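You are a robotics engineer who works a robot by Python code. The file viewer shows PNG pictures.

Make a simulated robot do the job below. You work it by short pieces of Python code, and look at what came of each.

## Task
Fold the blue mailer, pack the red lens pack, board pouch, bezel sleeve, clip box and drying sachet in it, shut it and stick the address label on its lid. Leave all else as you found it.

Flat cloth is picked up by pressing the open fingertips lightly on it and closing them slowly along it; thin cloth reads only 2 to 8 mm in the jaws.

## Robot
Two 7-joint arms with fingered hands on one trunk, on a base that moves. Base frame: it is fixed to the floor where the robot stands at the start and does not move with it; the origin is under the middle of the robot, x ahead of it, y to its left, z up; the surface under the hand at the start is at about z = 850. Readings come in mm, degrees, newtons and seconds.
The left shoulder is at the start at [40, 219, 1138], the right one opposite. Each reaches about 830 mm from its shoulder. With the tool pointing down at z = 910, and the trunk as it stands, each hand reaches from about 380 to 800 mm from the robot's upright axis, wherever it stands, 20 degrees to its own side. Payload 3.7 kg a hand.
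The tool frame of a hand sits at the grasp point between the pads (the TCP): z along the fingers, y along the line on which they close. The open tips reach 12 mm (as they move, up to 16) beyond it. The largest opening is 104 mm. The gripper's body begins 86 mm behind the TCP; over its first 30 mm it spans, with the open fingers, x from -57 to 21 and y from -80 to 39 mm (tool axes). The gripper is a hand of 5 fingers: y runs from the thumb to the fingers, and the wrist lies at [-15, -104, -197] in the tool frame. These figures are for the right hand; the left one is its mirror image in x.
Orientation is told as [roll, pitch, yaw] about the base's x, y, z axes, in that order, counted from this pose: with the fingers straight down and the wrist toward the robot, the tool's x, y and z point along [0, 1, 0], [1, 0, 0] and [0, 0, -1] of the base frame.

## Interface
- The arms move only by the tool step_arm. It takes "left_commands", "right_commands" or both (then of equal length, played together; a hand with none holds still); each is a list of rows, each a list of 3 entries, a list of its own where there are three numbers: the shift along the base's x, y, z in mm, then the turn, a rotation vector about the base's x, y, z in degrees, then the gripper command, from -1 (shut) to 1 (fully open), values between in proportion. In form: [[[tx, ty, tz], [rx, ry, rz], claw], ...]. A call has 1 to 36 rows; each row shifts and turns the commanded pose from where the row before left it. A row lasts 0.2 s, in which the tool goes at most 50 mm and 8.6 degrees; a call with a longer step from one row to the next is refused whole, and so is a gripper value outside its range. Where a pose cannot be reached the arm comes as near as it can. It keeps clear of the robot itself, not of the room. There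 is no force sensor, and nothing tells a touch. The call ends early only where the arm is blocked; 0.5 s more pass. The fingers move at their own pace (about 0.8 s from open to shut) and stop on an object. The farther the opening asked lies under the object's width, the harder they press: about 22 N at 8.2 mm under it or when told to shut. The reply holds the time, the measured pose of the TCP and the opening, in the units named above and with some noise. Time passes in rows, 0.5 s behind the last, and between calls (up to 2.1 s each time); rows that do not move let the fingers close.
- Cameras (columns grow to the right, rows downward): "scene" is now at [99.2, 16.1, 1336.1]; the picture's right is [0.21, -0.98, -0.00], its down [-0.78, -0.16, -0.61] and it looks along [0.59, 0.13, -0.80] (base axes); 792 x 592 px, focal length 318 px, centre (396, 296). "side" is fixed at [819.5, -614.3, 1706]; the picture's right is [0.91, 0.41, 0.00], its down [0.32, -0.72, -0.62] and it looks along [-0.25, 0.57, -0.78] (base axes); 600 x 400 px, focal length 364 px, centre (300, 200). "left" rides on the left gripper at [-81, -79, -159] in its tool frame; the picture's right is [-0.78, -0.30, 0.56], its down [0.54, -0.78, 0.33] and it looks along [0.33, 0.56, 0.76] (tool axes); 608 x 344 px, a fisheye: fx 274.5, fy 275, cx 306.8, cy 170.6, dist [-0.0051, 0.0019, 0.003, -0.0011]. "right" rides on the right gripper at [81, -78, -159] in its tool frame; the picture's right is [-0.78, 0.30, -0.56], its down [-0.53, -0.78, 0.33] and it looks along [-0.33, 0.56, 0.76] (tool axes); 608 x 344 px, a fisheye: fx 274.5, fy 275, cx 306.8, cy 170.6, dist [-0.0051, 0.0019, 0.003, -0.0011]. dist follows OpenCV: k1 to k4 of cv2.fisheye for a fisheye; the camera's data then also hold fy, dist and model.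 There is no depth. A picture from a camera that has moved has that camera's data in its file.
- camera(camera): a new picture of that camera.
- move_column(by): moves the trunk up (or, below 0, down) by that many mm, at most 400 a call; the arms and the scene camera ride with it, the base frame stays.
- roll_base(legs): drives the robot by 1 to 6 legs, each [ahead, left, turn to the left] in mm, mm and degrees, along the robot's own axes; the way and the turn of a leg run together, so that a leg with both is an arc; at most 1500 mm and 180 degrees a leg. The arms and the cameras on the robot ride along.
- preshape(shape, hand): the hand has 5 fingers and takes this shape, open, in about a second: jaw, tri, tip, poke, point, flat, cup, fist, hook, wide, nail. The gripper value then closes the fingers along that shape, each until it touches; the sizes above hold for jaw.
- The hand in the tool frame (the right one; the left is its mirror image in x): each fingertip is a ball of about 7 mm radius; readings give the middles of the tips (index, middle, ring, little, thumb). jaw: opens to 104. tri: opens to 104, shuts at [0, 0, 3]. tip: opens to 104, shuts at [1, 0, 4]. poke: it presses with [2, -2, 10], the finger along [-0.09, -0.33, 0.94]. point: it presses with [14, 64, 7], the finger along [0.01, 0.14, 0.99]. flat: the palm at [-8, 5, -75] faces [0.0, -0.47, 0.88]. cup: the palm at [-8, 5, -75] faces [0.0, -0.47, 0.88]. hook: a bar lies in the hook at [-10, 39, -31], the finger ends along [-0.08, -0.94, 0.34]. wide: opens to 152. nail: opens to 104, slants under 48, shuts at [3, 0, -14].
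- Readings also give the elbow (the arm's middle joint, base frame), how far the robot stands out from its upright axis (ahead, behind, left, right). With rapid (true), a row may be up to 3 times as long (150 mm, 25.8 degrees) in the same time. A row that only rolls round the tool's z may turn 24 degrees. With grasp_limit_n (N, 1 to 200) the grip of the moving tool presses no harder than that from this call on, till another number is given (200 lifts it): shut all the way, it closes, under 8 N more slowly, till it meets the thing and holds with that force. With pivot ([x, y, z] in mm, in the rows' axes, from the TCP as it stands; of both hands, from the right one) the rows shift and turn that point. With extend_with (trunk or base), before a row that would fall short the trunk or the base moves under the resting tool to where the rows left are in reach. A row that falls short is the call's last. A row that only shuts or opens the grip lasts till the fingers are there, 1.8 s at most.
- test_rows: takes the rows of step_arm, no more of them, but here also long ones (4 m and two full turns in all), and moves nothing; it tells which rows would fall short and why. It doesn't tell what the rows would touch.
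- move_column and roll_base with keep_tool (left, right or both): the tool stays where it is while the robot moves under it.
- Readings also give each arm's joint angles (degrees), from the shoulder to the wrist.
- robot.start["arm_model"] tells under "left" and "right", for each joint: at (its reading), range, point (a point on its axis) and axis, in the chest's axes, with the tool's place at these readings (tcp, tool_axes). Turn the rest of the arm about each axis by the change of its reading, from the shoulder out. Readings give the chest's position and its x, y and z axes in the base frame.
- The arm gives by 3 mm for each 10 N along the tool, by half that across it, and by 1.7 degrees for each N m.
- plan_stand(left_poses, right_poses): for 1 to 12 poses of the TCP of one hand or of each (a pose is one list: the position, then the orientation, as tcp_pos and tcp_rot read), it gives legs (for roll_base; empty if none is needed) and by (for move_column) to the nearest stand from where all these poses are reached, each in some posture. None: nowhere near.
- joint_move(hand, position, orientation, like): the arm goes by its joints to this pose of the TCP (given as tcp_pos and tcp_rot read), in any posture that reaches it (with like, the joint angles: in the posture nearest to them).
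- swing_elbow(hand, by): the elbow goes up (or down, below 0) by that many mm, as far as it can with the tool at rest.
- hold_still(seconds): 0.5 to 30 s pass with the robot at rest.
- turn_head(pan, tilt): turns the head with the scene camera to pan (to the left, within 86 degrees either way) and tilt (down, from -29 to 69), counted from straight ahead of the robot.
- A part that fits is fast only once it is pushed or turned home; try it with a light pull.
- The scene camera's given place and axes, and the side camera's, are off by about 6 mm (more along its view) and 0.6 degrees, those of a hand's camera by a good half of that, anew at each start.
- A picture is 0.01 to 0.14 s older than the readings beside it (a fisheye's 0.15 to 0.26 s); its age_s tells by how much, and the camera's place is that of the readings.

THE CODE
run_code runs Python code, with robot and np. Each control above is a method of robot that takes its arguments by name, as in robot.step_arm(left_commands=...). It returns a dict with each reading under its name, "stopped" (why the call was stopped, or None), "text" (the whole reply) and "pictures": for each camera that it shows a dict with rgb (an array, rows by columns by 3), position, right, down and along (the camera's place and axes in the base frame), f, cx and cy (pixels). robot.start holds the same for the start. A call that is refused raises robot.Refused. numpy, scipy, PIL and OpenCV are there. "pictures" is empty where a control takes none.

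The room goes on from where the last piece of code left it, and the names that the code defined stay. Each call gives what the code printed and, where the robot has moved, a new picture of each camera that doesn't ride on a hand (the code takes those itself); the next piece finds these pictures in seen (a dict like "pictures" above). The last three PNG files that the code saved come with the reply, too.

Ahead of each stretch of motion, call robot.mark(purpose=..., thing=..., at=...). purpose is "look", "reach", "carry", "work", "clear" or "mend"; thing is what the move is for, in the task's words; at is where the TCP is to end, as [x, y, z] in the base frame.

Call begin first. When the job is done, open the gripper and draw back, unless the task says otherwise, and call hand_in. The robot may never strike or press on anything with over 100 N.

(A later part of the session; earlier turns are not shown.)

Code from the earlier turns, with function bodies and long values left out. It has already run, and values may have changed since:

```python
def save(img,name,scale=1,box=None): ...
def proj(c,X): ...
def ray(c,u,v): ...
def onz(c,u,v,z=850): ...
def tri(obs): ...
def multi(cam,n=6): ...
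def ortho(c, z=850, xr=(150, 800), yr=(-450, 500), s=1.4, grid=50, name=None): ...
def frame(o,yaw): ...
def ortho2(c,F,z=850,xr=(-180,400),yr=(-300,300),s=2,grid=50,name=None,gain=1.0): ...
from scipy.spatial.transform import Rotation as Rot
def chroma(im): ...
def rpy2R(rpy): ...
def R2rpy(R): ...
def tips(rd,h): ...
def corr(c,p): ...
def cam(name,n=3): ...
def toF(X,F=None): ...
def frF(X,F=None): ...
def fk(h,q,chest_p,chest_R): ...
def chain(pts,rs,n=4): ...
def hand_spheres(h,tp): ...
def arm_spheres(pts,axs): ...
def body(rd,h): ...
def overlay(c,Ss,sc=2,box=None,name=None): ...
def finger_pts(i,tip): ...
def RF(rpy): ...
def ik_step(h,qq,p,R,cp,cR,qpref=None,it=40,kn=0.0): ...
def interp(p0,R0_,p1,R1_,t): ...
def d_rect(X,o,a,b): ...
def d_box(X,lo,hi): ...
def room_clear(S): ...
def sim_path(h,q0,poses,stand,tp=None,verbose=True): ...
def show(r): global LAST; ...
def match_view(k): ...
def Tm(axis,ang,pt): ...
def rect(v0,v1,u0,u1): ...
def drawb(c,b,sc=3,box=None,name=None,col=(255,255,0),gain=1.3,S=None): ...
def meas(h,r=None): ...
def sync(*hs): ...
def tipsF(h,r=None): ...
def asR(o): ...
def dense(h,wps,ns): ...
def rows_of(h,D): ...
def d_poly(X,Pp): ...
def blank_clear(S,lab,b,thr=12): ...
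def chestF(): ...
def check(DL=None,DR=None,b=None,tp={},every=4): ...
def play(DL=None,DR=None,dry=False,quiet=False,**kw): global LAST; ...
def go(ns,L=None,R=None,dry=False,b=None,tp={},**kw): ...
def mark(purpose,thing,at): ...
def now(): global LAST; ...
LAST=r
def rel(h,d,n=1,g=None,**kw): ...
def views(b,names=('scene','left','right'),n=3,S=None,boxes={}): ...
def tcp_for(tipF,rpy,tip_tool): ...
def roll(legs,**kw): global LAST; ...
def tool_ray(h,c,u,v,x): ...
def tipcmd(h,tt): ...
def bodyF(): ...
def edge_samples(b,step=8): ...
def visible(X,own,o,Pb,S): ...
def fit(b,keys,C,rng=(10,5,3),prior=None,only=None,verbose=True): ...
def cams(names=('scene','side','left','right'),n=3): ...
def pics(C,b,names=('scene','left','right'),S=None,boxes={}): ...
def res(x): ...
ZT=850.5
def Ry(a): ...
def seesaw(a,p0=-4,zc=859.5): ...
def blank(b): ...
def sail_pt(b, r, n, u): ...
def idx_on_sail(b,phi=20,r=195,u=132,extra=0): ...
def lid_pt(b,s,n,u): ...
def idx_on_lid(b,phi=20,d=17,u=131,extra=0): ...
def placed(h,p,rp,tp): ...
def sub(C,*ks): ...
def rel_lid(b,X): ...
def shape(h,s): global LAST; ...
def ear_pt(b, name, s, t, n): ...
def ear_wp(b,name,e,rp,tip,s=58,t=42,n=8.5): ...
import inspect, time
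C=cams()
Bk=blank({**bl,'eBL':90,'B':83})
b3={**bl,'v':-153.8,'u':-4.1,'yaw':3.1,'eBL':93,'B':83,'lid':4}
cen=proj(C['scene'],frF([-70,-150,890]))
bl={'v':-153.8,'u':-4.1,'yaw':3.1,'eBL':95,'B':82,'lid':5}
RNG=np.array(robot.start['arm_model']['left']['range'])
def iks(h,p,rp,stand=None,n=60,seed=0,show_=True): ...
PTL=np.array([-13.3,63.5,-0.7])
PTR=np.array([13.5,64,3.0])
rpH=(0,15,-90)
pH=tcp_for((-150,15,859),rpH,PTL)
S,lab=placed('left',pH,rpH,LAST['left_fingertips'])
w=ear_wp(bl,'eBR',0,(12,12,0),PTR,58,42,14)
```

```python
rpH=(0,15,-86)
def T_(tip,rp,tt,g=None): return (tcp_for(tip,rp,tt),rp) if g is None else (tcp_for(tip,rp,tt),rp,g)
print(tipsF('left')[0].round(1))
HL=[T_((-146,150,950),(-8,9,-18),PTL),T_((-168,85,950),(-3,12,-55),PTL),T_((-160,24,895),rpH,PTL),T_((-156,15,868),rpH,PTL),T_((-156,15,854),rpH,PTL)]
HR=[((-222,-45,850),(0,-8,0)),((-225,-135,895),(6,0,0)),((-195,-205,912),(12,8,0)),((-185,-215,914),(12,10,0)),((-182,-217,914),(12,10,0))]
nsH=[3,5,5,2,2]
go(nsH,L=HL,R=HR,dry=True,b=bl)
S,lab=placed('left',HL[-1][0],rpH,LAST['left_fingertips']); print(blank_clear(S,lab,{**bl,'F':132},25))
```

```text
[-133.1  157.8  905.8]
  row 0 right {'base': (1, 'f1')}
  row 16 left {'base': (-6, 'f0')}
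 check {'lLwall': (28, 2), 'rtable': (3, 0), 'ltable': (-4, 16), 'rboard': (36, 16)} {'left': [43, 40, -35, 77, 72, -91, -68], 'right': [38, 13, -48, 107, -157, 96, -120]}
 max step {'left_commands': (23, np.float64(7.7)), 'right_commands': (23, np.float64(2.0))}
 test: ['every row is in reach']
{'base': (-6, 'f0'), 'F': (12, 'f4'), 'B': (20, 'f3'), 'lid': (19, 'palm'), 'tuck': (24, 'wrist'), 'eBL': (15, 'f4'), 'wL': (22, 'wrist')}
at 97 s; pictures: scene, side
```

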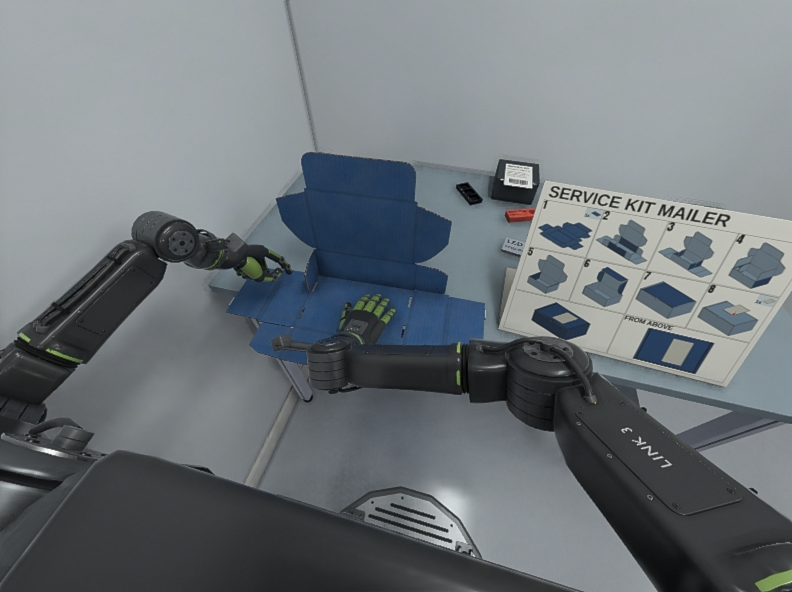

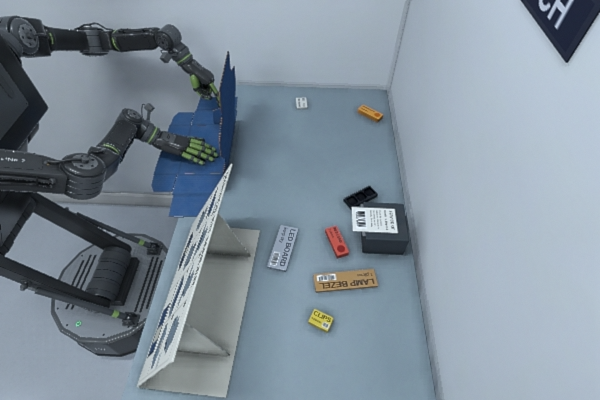

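```python
mark("reach","blue mailer: hold the base, go to the right back ear",HL[-1][0])
r=go(nsH,L=HL,R=HR)
r=shape('right','point')
print(tipsF('left').round(1))
C=cams()
b2=fit(bl,['v','u','yaw','B','lid'],sub(C,'scene','side','right'))
pics(C,b2,['scene','right','left'])
```

```text
t=101.2 stopped=None
 left: F [-147.2   76.8  875.1] rpy [ -0.1  13.8 -86. ] open 0.0 point elb [-422.  193. 1055.] q [ 43  41 -34  78  74 -92 -68]
 right: F [-183.2 -218.8  914.6] rpy [12.3  9.9  0.2] open 96.1 flat elb [-316. -563. 1122.] q [  70   26  -86  108 -135   76  -91]
 robot F [-638. -224.] hd 0.7 chest z 1224.3
 left joints allow a turn about the tool's z of: [120.0, -280.0]
 right joints allow a turn about the tool's z of: [290.0, -50.0]
 dev {'left': [-0.1, -0.5, 5.3], 'right': [-1.2, -1.8, 0.6]}
right point [[13.8, 64.5, -0.9], [-9.8, -8.2, -52.6], [-23.8, -9.6, -57.2], [-37.9, -9.7, -60.1], [17.5, 33.6, -28.3]] None
[[-157.5   16.   860. ]
 [-136.1   71.3  933. ]
 [-121.9   73.2  938. ]
 [-110.3   72.6  942.1]
 [-162.2   39.9  893.9]]
fit {'v': (-160.0, 0.2), 'u': (-4.4, 0.2), 'yaw': (1.7, 0.1), 'B': (73.3, 0.3), 'lid': (15.2, 0.5)} n [164, 313, 81] rms 0.52
at 102 s; pictures: scene, side, a.png, b.png, c.png
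```

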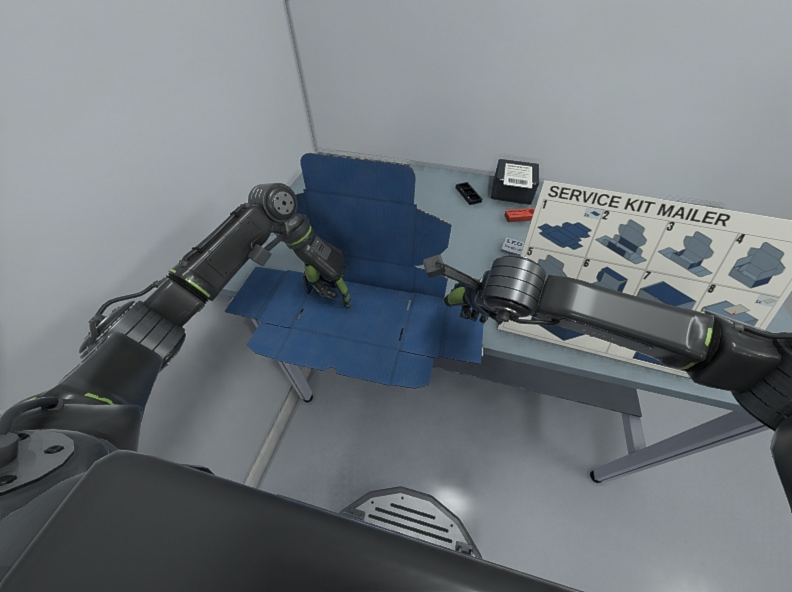

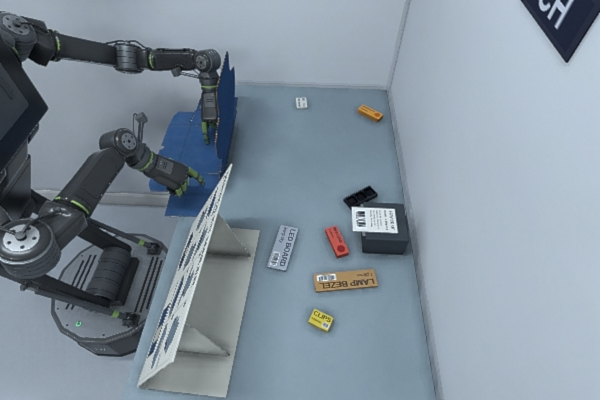

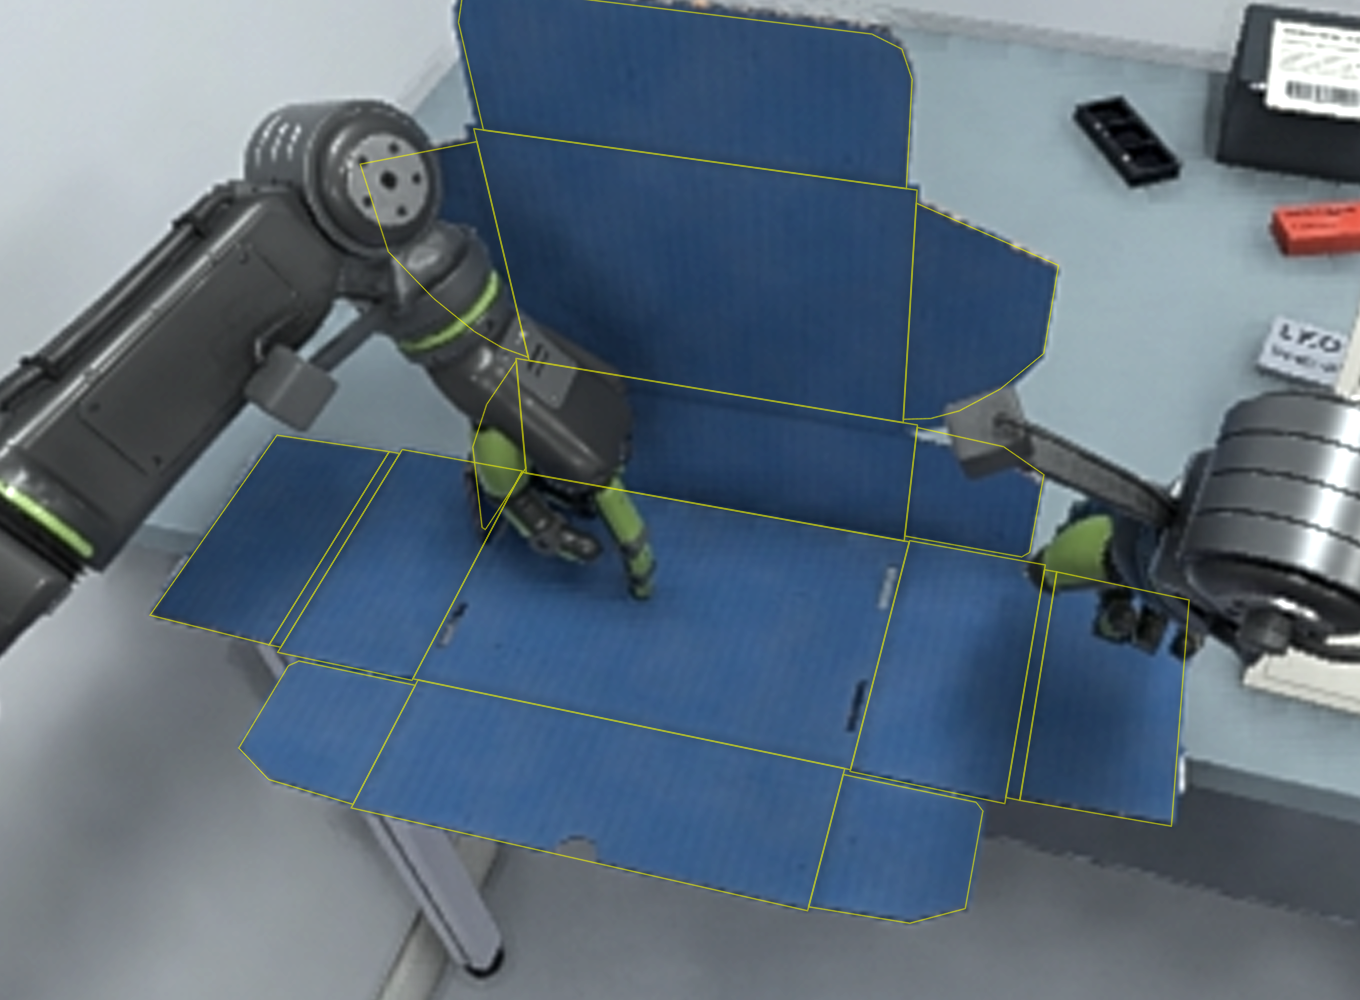

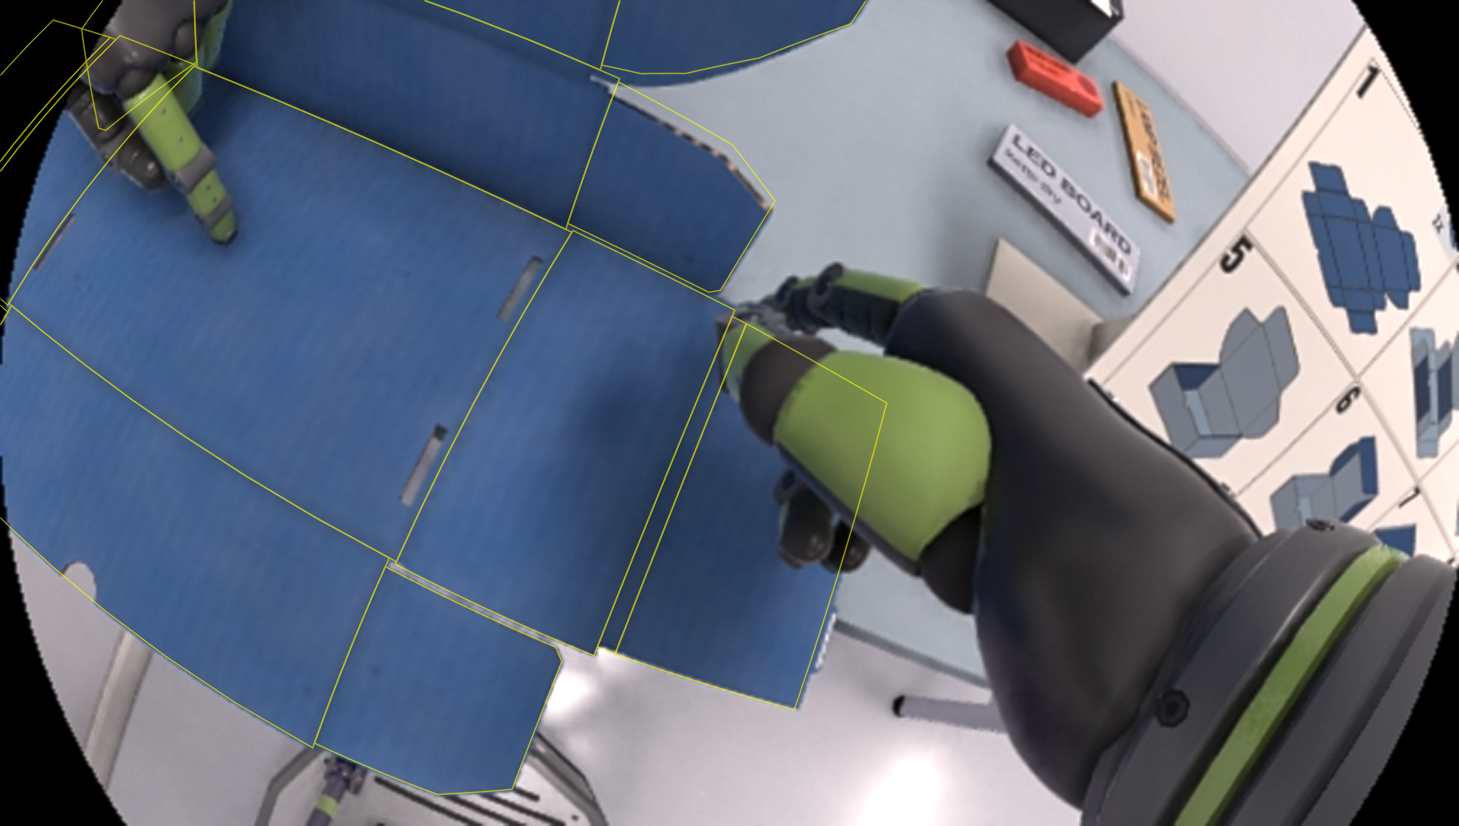

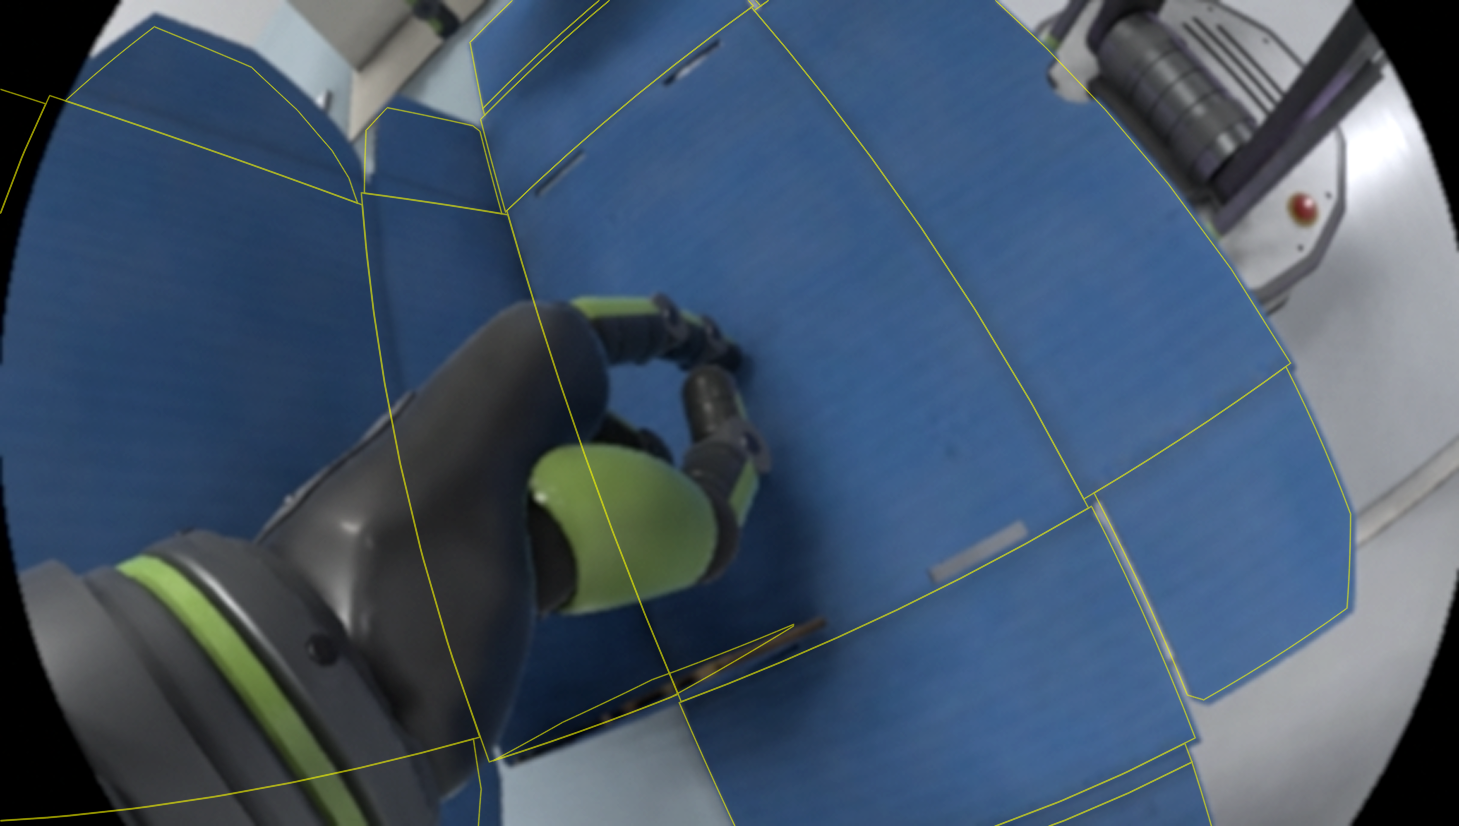

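```python
bl={'v':-160.0,'u':-4.4,'yaw':1.7,'eBL':94,'B':82,'lid':6}
PTR=np.array([13.6,64,-0.8])
print(tipsF('right')[0].round(1))
def rp_e(e): return (12,12-8.2*e/137,0)
W0=[ear_wp(bl,'eBR',0,(12,12,0),PTR,94,48,-12),ear_wp(bl,'eBR',0,(12,12,0),PTR,90,48,17),ear_wp(bl,'eBR',0,(12,12,0),PTR,58,42,15)]
es=[0,20,45,70,95,113,129]
W1=[ear_wp(bl,'eBR',e,rp_e(e),PTR,58,42,8.5) for e in es]
Wr=[ear_wp(bl,'eBR',e,rp_e(e),PTR,58,42,8.5) for e in (108,85,62)]
ns=[2,2,3,1,2,2,2,2,2,3]
tt=np.cumsum(ns)
bf=lambda i:{**bl,'eBR':float(np.interp(i+1,tt[3:],es))}
go(ns,R=W0+W1,dry=True,b=bf)
drawb(C['right'],bl,2.4,None,'a.png')
```

```text
[-119.3 -205.1  907.4]
  row 4 right {'eBR': (10, 'f0')}
  row 8 right {'eBR': (-2, 'f0')}
  row 12 right {'eBR': (0, 'f0')}
  row 16 right {'eBR': (-1, 'f0')}
  row 20 right {'eBR': (0, 'f0')}
 check {'rboard': (32, 3), 'rtable': (33, 6)} {'left': [43, 40, -34, 78, 72, -91, -68], 'right': [69, 6, -91, 95, -145, 80, -82]}
 max step {'right_commands': (20, np.float64(1.0))}
 test: ['every row is in reach']
at 102 s; pictures: scene, side, a.png
```

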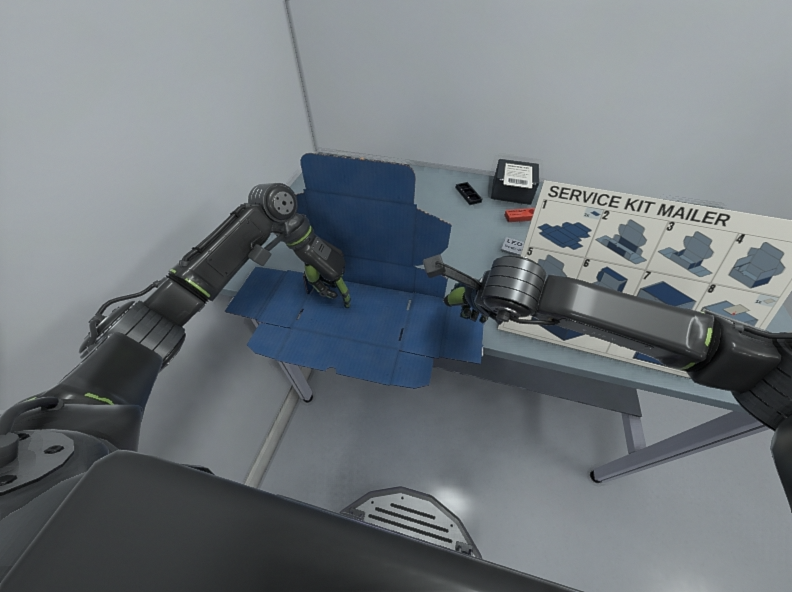

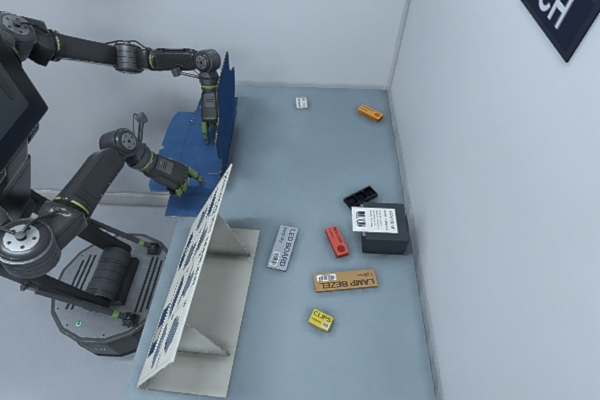

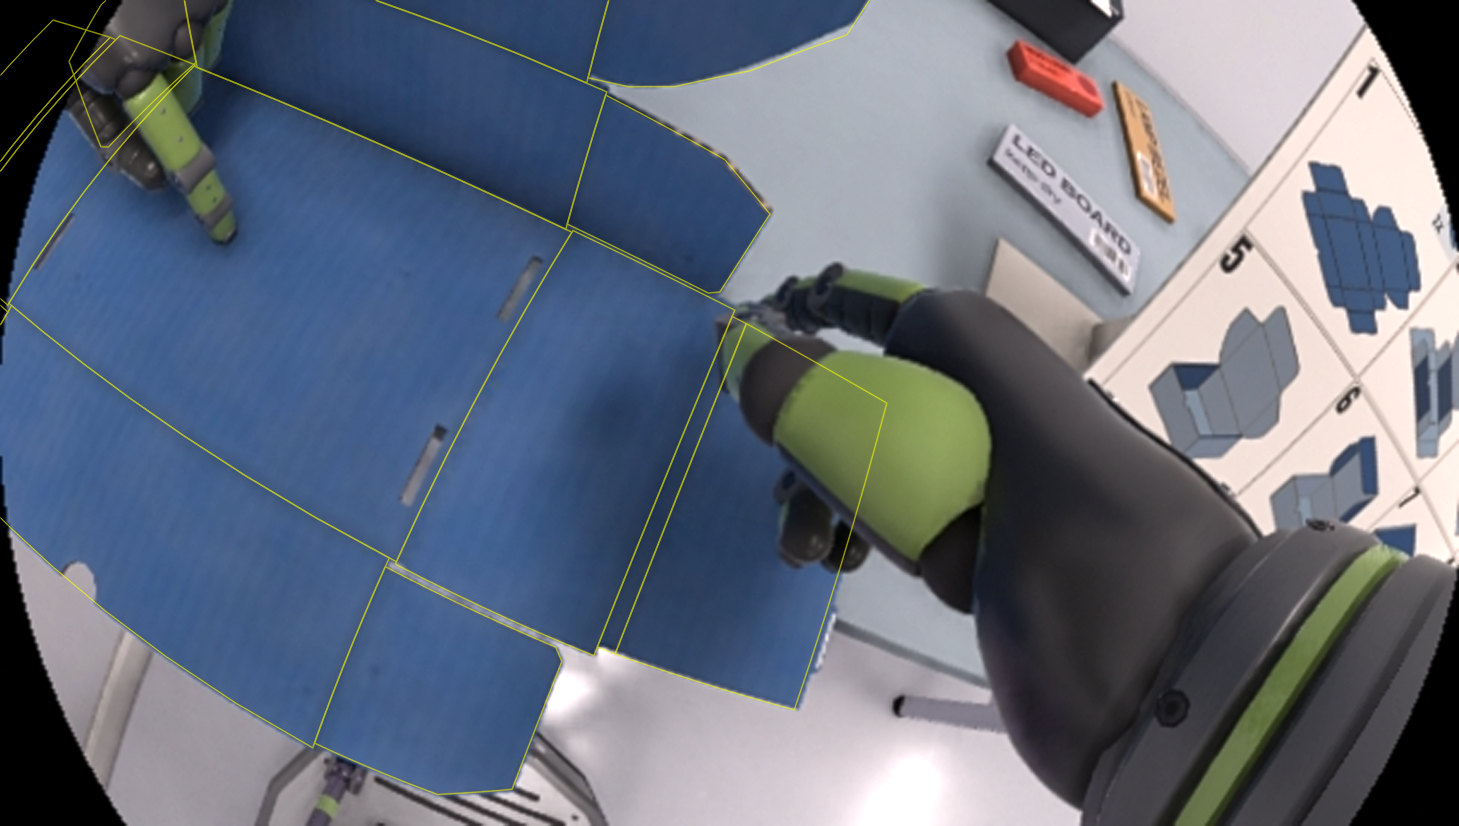

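```python
mark("work","right back ear of the mailer",W1[-1][0])
r=go(ns,R=W0+W1)
C=cams()
b2=fit({**bl,'eBR':129},['v','u','yaw'],sub(C,'scene','side','right'),only=['base','F','eFL','eFR','oL','iL','oR','iR'])
pics(C,b2,['scene','right','left'])
```

```text
t=106.8 stopped=None
 left: F [-146.9   76.2  874.7] rpy [  0.   13.9 -85.9] open 0.0 point elb [-422.  193. 1055.] q [ 42  41 -34  78  74 -92 -68]
 right: F [-189.  -105.   902.2] rpy [12.   4.4 -0.2] open 0.0 point elb [-300. -454. 1107.] q [  68    6  -90   96 -145   80  -82]
 robot F [-638. -224.] hd 0.7 chest z 1225.6
 right joints allow a turn about the tool's z of: [90.0, -60.0]
 dev {'left': [0.1, -1.1, 4.9], 'right': [0.1, -1.3, 0.9]}
fit {'v': (-159.5, 0.2), 'u': (-3.9, 0.5), 'yaw': (1.8, 0.1)} n [90, 138, 51] rms 0.25
at 107 s; pictures: scene, side, a.png, b.png, c.png
```

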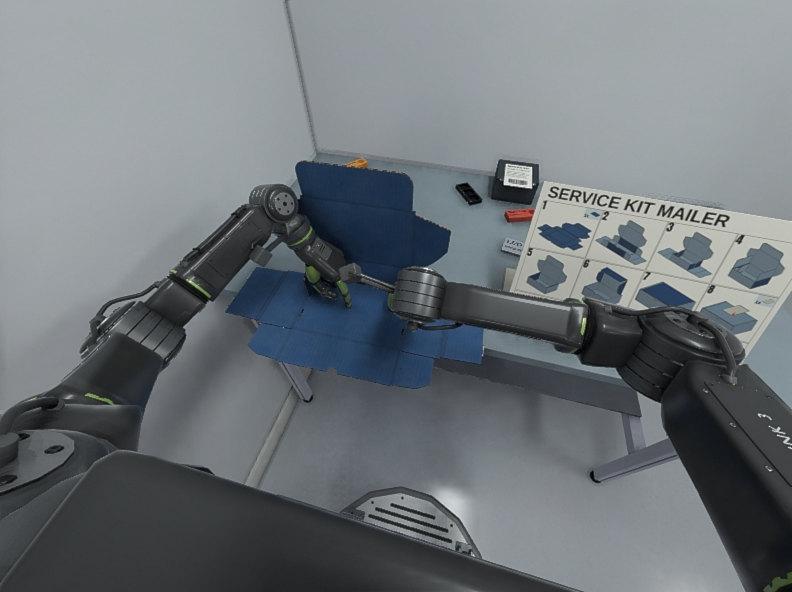

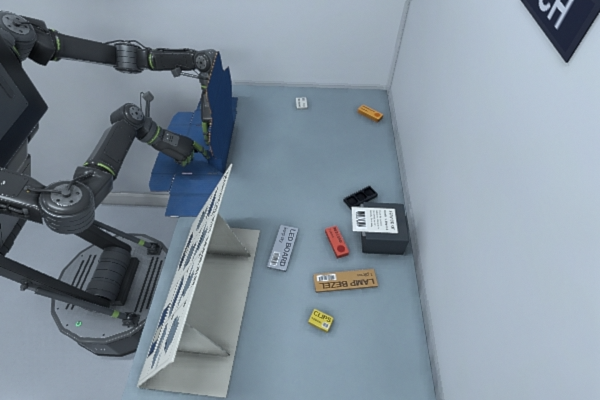

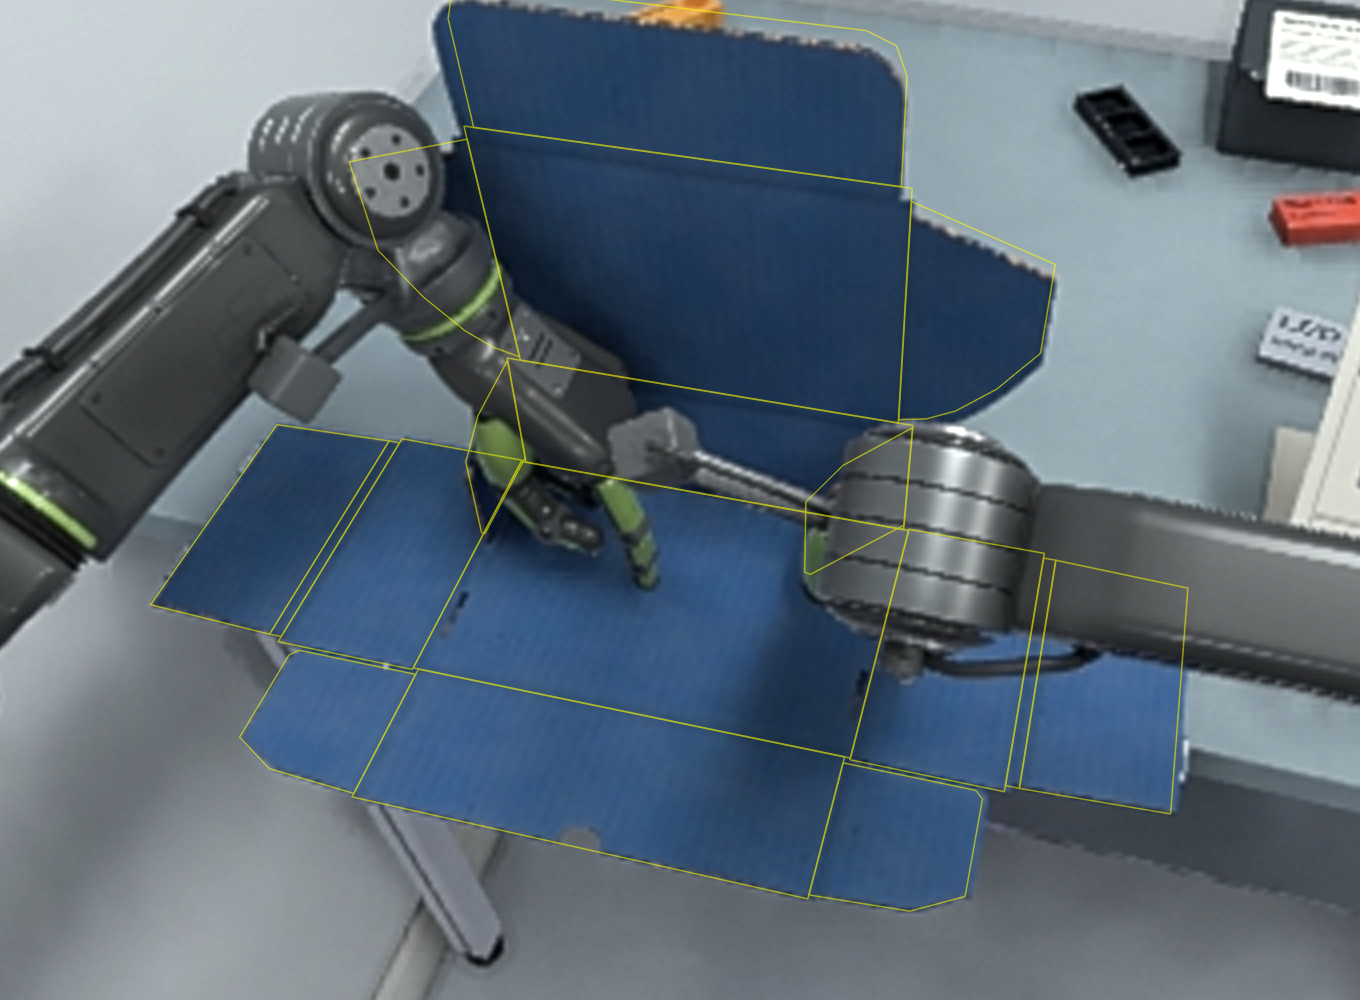

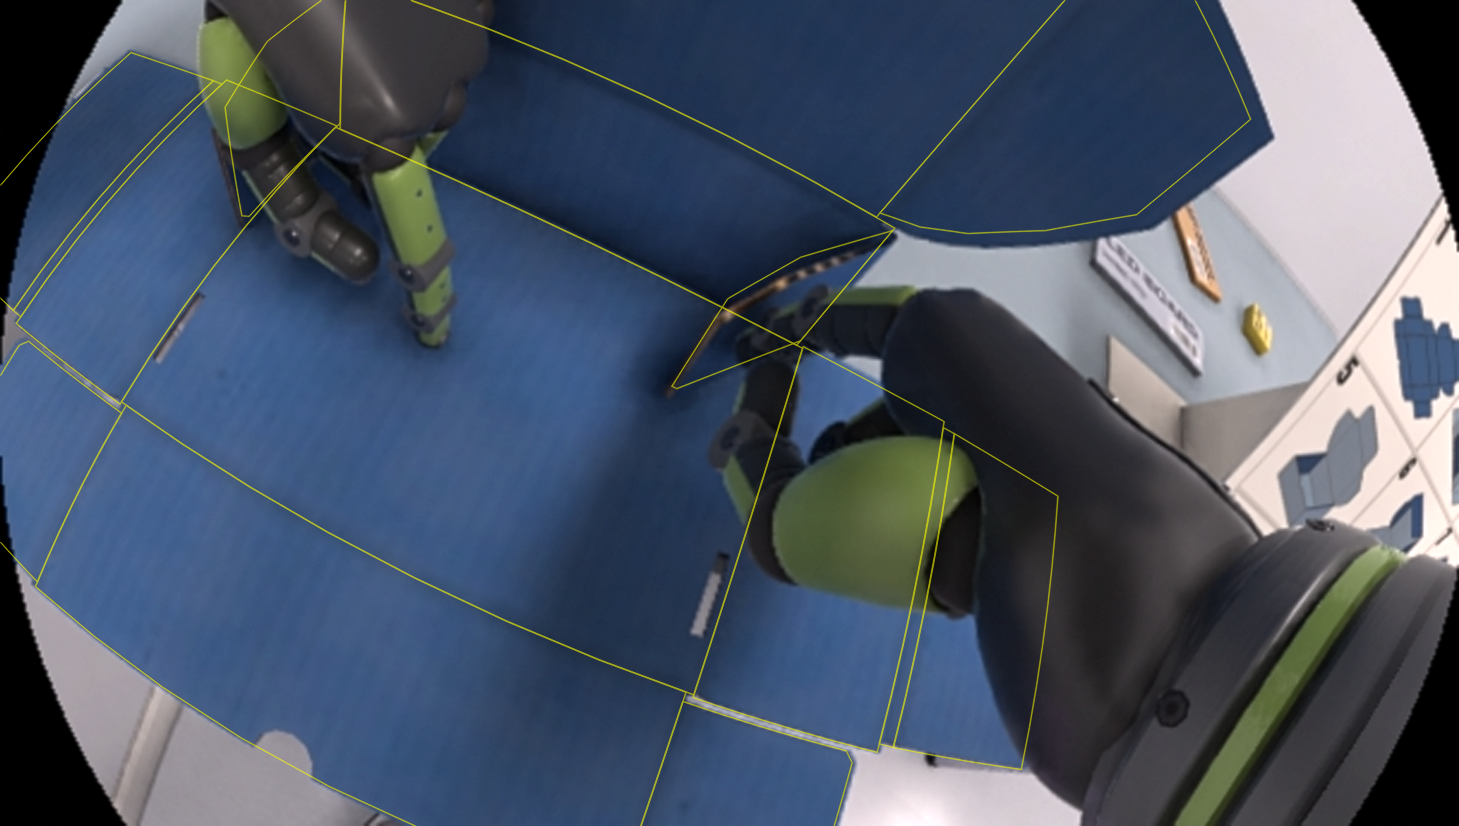

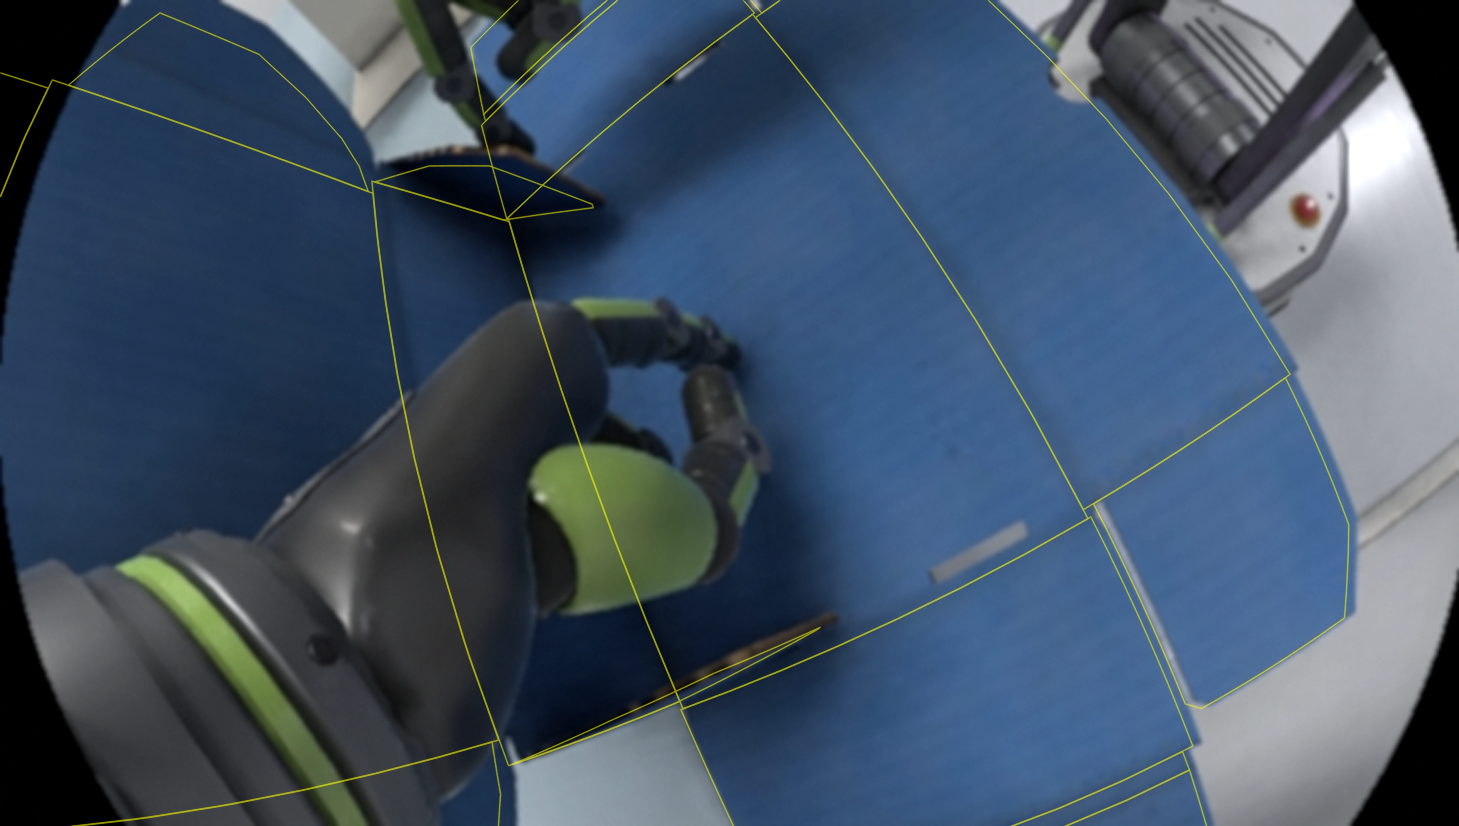

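```python
bl={'v':-159.7,'u':-4.2,'yaw':1.8,'eBL':94,'eBR':88,'B':84,'lid':6}
def panel_frame(b,name):
    Pp=blank(b)[name]; return Pp
print(blank(bl)['F'].round(1)); print(blank(bl)['oR'].round(1)); print(blank(bl)['sR'].round(1)); print(blank(bl)['iR'].round(1)); print(blank({**bl,'oR':90,'iR':180})['iR'].round(1),blank({**bl,'oR':90,'iR':180})['sR'].round(1))
def bpt(b,x):  # blank coords -> F
    return Rot.from_euler('z',b['yaw'],degrees=True).apply(np.array([x[0],x[1],0.]))+np.array([b['v'],b['u'],ZT+1+x[2]])
def fw_pt(b,Fa,s,u,n):
    a=np.radians(Fa); d=np.array([-np.cos(a),0,np.sin(a)]); nn=np.array([-np.sin(a),0,-np.cos(a)])
    return bpt(b,np.array([-76.5,u,0])+d*s+nn*n)
TPR=LAST['right_fingertips']
def touch(h,ptf,rp,tt,tp,b,panel,n0=30):
    # smallest n at which the hand is just clear of the panel
    Pp=blank(b)[panel]
    for n in np.arange(n0,5,-0.5):
        p=tcp_for(ptf(n),rp,tt); S,lab=placed(h,p,rp,tp); d=d_poly(S[:,:3],Pp)-S[:,3]-1
        if d.min()<=0: break
    return p,n,lab[d.argmin()]
FW=[]
for Fa,pt in ((0,-52),(15,-50),(35,-46),(60,-40),(85,-32),(108,-24),(130,-16)):
    rp=(0,pt,25); p,n,l=touch('right',lambda n:fw_pt(bl,Fa,61,-50,n),rp,PTR,TPR,{**bl,'F':Fa},'F'); FW.append((p,rp)); print(Fa,p.round(1),n,l)
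pre=(tcp_for(fw_pt(bl,0,110,-65,35),(0,-52,25),PTR),(0,-52,25)); print(pre)
o=iks('right',*pre)
cp,cR=chestF()
def jpath(h,qa,qb,tp,b):
    other='left' if h=='right' else 'right'
    po,Ro,pts,axs=fk(other,LAST[other+'_joint angles'],cp,cR); So,_=hand_spheres(other,LAST[other+'_fingertips']); So[:,:3]=So[:,:3]@Ro.T+po; So=np.vstack([So,arm_spheres(pts,axs)])
    for t in np.linspace(0,1,11):
        q=np.array(qa)*(1-t)+np.array(qb)*t; p,R,pts,axs=fk(h,q,cp,cR); S,lab=hand_spheres(h,tp); S[:,:3]=S[:,:3]@R.T+p; A_=arm_spheres(pts,axs); S=np.vstack([S,A_]); lab=lab+['arm']*len(A_)
        d=(np.linalg.norm(S[:,None,:3]-So[None,:,:3],axis=2)-S[:,None,3]-So[None,:,3]).min()
        print(round(t,1),p.round(),R2rpy(R).round(),{k:round(v) for k,v in room_clear(S).items() if v<100},blank_clear(S,lab,b,60),'other',round(d))
qa,ep,er=ik_step('right',LAST['right_joint angles'],np.array([-290,-215,925.]),RF((12,-5,0)),cp,cR); print(qa.round(),ep,er)
```

```text
[[-309.9 -126.   851.5]
 [-232.5 -123.5  851.5]
 [-239.8  110.3  851.5]
 [-317.3  107.9  851.5]]
[[-233.4 -126.6  851.5]
 [ -78.5 -121.7  851.5]
 [ -76.  -200.7  851.5]
 [-230.9 -205.5  851.5]]
[[-227.4 -205.4  851.5]
 [ -79.5 -200.8  851.5]
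 [ -79.3 -207.8  851.5]
 [-227.2 -212.4  851.5]]
[[-227.2 -212.4  851.5]
 [ -79.3 -207.8  851.5]
 [ -79.9 -282.3  851.5]
 [-221.9 -286.8  851.5]]
[[-230.1 -119.5  930.5]
 [ -82.2 -114.8  930.5]
 [ -85.2 -114.9  856. ]
 [-227.1 -119.4  856. ]] [[-229.9 -126.5  930.5]
 [ -82.  -121.8  930.5]
 [ -82.2 -114.8  930.5]
 [-230.1 -119.5  930.5]]
0 [-325.   -87.2  784.1] 16.5 f0
15 [-327.4  -88.   806.6] 11.5 f0
35 [-322.6  -89.1  834.2] 7.0 f0
60 [-309.4  -90.6  859.1] 7.0 f0
85 [-290.4  -92.1  877. ] 7.5 f0
108 [-270.8  -93.1  885.4] 8.5 f0
130 [-252.1  -93.8  885.6] 9.0 f0
(array([-373.4579641 , -103.73754279,  765.57478259]), (0, -52, 25))
   [  -2   11  -82   83 -100  -59  110] elb [-602. -481.  911.] mg 34 clr 343
   [ -19    4  -58   83 -127  -41  120] elb [-687. -450.  923.] mg 27 clr 341
   [  27    4 -123   83  -66  -91  114] elb [-459. -448.  939.] mg 24 clr 228
   [ -28   -3  -43   83 -154  -33  136] elb [-730. -412.  941.] mg 10 clr 339
   [-38 -18 -24  83 155 -33 172] elb [-765. -338.  979.] mg 0 clr 334
   [ -2  11 -81  83  80  59 -70] elb [-603. -481.  911.] mg 34 clr 343
   [-19   4 -58  83  53  41 -60] elb [-686. -451.  922.] mg 27 clr 341
   [  18    9 -109   83  102   80  -70] elb [-503. -471.  923.] mg 32 clr 263
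   [-20   3 -56  83  50  40 -58] elb [-694. -446.  925.] mg 26 clr 341
   [-28  -3 -44  83  27  33 -44] elb [-729. -413.  940.] mg 20 clr 339
   [-33 -10 -34  83   1  31 -26] elb [-752. -378.  958.] mg 13 clr 336
   [-38 -18 -23  83 -25  33  -8] elb [-765. -337.  980.] mg 5 clr 334
[  76.   22. -107.  133. -158.   93.  -60.] 0.050990502858384794 0.01155768341447902
at 107 s; pictures: none, as the robot has not moved
```

```python
for pa,ra in (([-290,-215,925.],(12,-5,0)),([-330,-200,925.],(12,-10,15))):
    qa,ep,er=ik_step('right',LAST['right_joint angles'],np.array(pa),RF(ra),cp,cR); print('start',qa.round(),round(ep),round(er))
    for like in ([27,4,-123,83,-66,-91,114],[5,11,-92,83,-90,-68,110]):
        qb,ep,er=ik_step('right',like,pre[0],RF(pre[1]),cp,cR); print('end',qb.round())
        jpath('right',qa,qb,TPR,bl)
```

```text
start [  76.   22. -107.  133. -158.   93.  -60.] 0 0
end [  27.    4. -123.   83.  -66.  -91.  114.]
0.0 [-290. -215.  925.] [12. -5.  0.] {'table': 88} {} other 194
0.1 [-357. -162.  878.] [27. 19. -5.] {} {'F': (24, 'f0'), 'eFR': (2, 'f0'), 'oR': (56, 'f0')} other 203
0.2 [-422. -116.  861.] [ 36.  48. -12.] {} {'F': (43, 'f0'), 'eFR': (43, 'f0')} other 231
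0.3 [-469.  -74.  867.] [ 28.  77. -35.] {} {} other 236
0.4 [-489.  -39.  881.] [ -99.   69. -177.] {} {'eFR': (55, 'cam')} other 237
0.5 [-485.  -13.  891.] [-100.   38.  166.] {} {'eFR': (57, 'cam')} other 220
0.6 [-463.    1.  888.] [-93.   8. 153.] {} {} other 182
0.7 [-432.    0.  870.] [-81. -20. 137.] {} {} other 161
0.8 [-402.  -17.  839.] [-61. -41. 110.] {} {} other 166
0.9 [-381.  -52.  802.] [-31. -53.  69.] {} {'F': (53, 'f0')} other 206
1.0 [-373. -104.  766.] [ -0. -52.  25.] {} {'F': (41, 'f0')} other 198
end [  6.  11. -93.  83. -91. -67. 109.]
0.0 [-290. -215.  925.] [12. -5.  0.] {'table': 88} {} other 194
0.1 [-344. -159.  887.] [28. 17. -7.] {'table': 97} {'base': (52, 'f0'), 'F': (28, 'f0'), 'eFR': (13, 'f0'), 'oR': (45, 'f0')} other 195
0.2 [-394. -107.  874.] [ 40.  44. -13.] {} {'F': (18, 'f0'), 'eFR': (20, 'f0')} other 210
0.3 [-430.  -63.  879.] [ 47.  72. -22.] {} {} other 237
0.4 [-445.  -28.  892.] [-108.   77.  169.] {} {} other 225
0.5 [-441.   -5.  903.] [-106.   47.  156.] {} {'F': (59, 'cam'), 'eFR': (34, 'cam')} other 201
0.6 [-424.    5.  902.] [-98.  16. 147.] {} {} other 167
0.7 [-400.    1.  886.] [-87. -13. 134.] {} {} other 146
0.8 [-379.  -19.  856.] [-70. -38. 113.] {} {} other 157
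0.9 [-368.  -54.  814.] [-38. -53.  74.] {} {'F': (43, 'f0')} other 194
1.0 [-373. -104.  766.] [  0. -52.  25.] {} {'F': (41, 'f0')} other 198
start [  96.    9. -131.  139. -164.   83.  -40.] 0 0
end [  27.    4. -123.   83.  -66.  -91.  114.]
0.0 [-330. -200.  925.] [ 12. -10.  15.] {} {} other 177
0.1 [-398. -175.  871.] [25. 16.  5.] {} {'F': (34, 'f0'), 'eFR': (25, 'f0')} other 185
0.2 [-465. -144.  849.] [30. 45. -8.] {} {} other 211
0.3 [-516. -106.  853.] [ 13.  73. -41.] {} {} other 251
0.4 [-541.  -66.  870.] [ -86.   68. -155.] {} {} other 254
0.5 [-538.  -29.  889.] [-96.  38. 178.] {} {} other 234
0.6 [-510.   -2.  896.] [-92.   7. 163.] {} {} other 187
0.7 [-468.    7.  886.] [-83. -21. 145.] {} {} other 163
0.8 [-423.   -6.  857.] [-64. -44. 117.] {} {} other 148
0.9 [-388.  -43.  814.] [-31. -55.  72.] {} {} other 199
1.0 [-373. -104.  766.] [ -0. -52.  25.] {} {'F': (41, 'f0')} other 198
end [  6.  11. -93.  83. -91. -67. 109.]
0.0 [-330. -200.  925.] [ 12. -10.  15.] {} {} other 177
0.1 [-393. -158.  883.] [28. 14.  5.] {} {'F': (26, 'f0'), 'eFR': (25, 'f0')} other 176
0.2 [-452. -113.  870.] [39. 41. -3.] {} {} other 195
0.3 [-496.  -68.  879.] [ 42.  71. -16.] {} {} other 227
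0.4 [-516.  -27.  901.] [-104.   77. -176.] {} {} other 211
0.5 [-510.    5.  923.] [-107.   46.  167.] {} {} other 189
0.6 [-482.   24.  933.] [-101.   14.  156.] {} {} other 148
0.7 [-441.   25.  922.] [-91. -16. 143.] {} {} other 119
0.8 [-401.    4.  887.] [-74. -42. 120.] {} {} other 119
0.9 [-374.  -39.  832.] [-38. -56.  76.] {} {'F': (57, 'f0')} other 185
1.0 [-373. -104.  766.] [  0. -52.  25.] {} {'F': (41, 'f0')} other 198
at 107 s; pictures: none, as the robot has not moved
```

```python
pre=(tcp_for(fw_pt(bl,0,120,-70,30),(0,-50,25),PTR),(0,-50,25)); print(pre)
for pa,ra in (([-300,-230,990.],(12,-5,0)),([-310,-210,985.],(12,-15,10)),([-290,-220,975.],(15,-20,20))):
    qa,ep,er=ik_step('right',LAST['right_joint angles'],np.array(pa),RF(ra),cp,cR); print('start',qa.round(),round(ep),round(er))
    for like in ([20,8,-112,83,-72,-85,112],):
        qb,ep,er=ik_step('right',like,pre[0],RF(pre[1]),cp,cR); print('end',qb.round())
        jpath('right',qa,qb,TPR,bl)
```

```text
(array([-384.88531861, -109.79030586,  771.95892555]), (0, -50, 25))
start [  74.   25.  -92.  141. -149.  103.  -67.] 0 0
end [  21.    9. -114.   88.  -73.  -84.  108.]
0.0 [-300. -230.  990.] [12. -5.  0.] {} {} other 184
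0.1 [-357. -167.  946.] [28. 18. -4.] {} {} other 193
0.2 [-414. -114.  931.] [42. 46. -7.] {} {'F': (59, 'f0')} other 220
0.3 [-455.  -69.  935.] [ 53.  76. -10.] {} {} other 212
0.4 [-471.  -34.  947.] [-118.   72.  165.] {} {} other 193
0.5 [-463.  -10.  952.] [-108.   40.  159.] {} {'eFR': (56, 'cam')} other 173
0.6 [-441.    1.  942.] [-98.   9. 150.] {} {} other 144
0.7 [-413.   -3.  913.] [-85. -19. 136.] {} {} other 129
0.8 [-391.  -22.  870.] [-64. -42. 110.] {} {} other 148
0.9 [-380.  -58.  820.] [-31. -53.  69.] {} {'F': (53, 'f0')} other 204
1.0 [-385. -110.  772.] [ -0. -50.  25.] {} {'F': (45, 'f0')} other 208
start [  87.   20. -112.  144. -161.   95.  -58.] 1 0
end [  21.    9. -114.   88.  -73.  -84.  108.]
0.0 [-309. -210.  985.] [ 12. -15.  10.] {} {} other 164
0.1 [-372. -165.  929.] [28. 10.  4.] {} {} other 171
0.2 [-438. -124.  905.] [40. 39. -1.] {} {} other 197
0.3 [-487.  -85.  907.] [47. 70. -9.] {} {} other 230
0.4 [-511.  -50.  923.] [-111.   77.  179.] {} {} other 210
0.5 [-507.  -21.  937.] [-108.   44.  167.] {} {} other 196
0.6 [-481.   -3.  937.] [-100.   12.  157.] {} {} other 157
0.7 [-444.   -1.  918.] [-88. -18. 142.] {} {} other 139
0.8 [-410.  -17.  879.] [-68. -42. 116.] {} {} other 140
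0.9 [-387.  -54.  827.] [-33. -54.  72.] {} {} other 198
1.0 [-385. -110.  772.] [ -0. -50.  25.] {} {'F': (45, 'f0')} other 208
start [  42.   38.  -75.  144. -164.   77. -105.] 45 12
end [  21.    9. -114.   88.  -73.  -84.  108.]
0.0 [-330. -217.  955.] [18. -9. 23.] {} {} other 208
0.1 [-387. -151.  945.] [45.  8. 19.] {} {} other 207
0.2 [-433. -102.  957.] [71. 32. 22.] {} {} other 222
0.3 [-456.  -68.  978.] [108.  55.  41.] {} {} other 188
0.4 [-453.  -47.  992.] [178.  61.  96.] {} {} other 164
0.5 [-435.  -36.  987.] [-135.   39.  128.] {} {} other 148
0.6 [-411.  -33.  961.] [-112.   11.  132.] {} {} other 139
0.7 [-392.  -39.  918.] [-93. -17. 124.] {} {} other 145
0.8 [-381.  -53.  867.] [-69. -39. 104.] {} {} other 173
0.9 [-380.  -76.  816.] [-35. -51.  67.] {} {'F': (51, 'f0')} other 205
1.0 [-385. -110.  772.] [ -0. -50.  25.] {} {'F': (45, 'f0')} other 208
at 107 s; pictures: none, as the robot has not moved
```

```python
Wr=[ear_wp(bl,'eBR',e,rp_e(e),PTR,58,42,8.5) for e in (106,84,66)]
Wr+=[((-245,-205,945),(12,2,0)),((-298,-228,988),(12,-5,0))]
mark("clear","right back ear of the mailer",Wr[-1][0])
r=go([2,2,1,2,3],R=Wr)
C=cams()
b2=fit(bl,['v','u','yaw'],sub(C,'scene','side','right'),only=['base','F','eFL','eFR','oL','iL','oR','iR'])
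pics(C,b2,['scene','right','left'])
```

```text
t=109.9 stopped=None
 left: F [-146.4   74.4  874.8] rpy [  0.   13.8 -86. ] open 95.6 point elb [-422.  193. 1055.] q [ 42  41 -34  78  74 -92 -68]
 right: F [-298.3 -228.   989.4] rpy [12.1 -5.   0.1] open 96.0 point elb [-306. -553. 1149.] q [  75   25  -93  141 -149  102  -67]
 robot F [-638. -224.] hd 0.7 chest z 1225.3
 right joints allow a turn about the tool's z of: [270.0, -80.0]
 dev {'left': [0.6, -2.9, 5.0], 'right': [-0.3, 0.0, 1.4]}
fit {'v': (-159.8, 0.2), 'u': (-3.1, 0.3), 'yaw': (1.8, 0.1)} n [114, 152, 106] rms 0.3
at 110 s; pictures: scene, side, a.png, b.png, c.png
```

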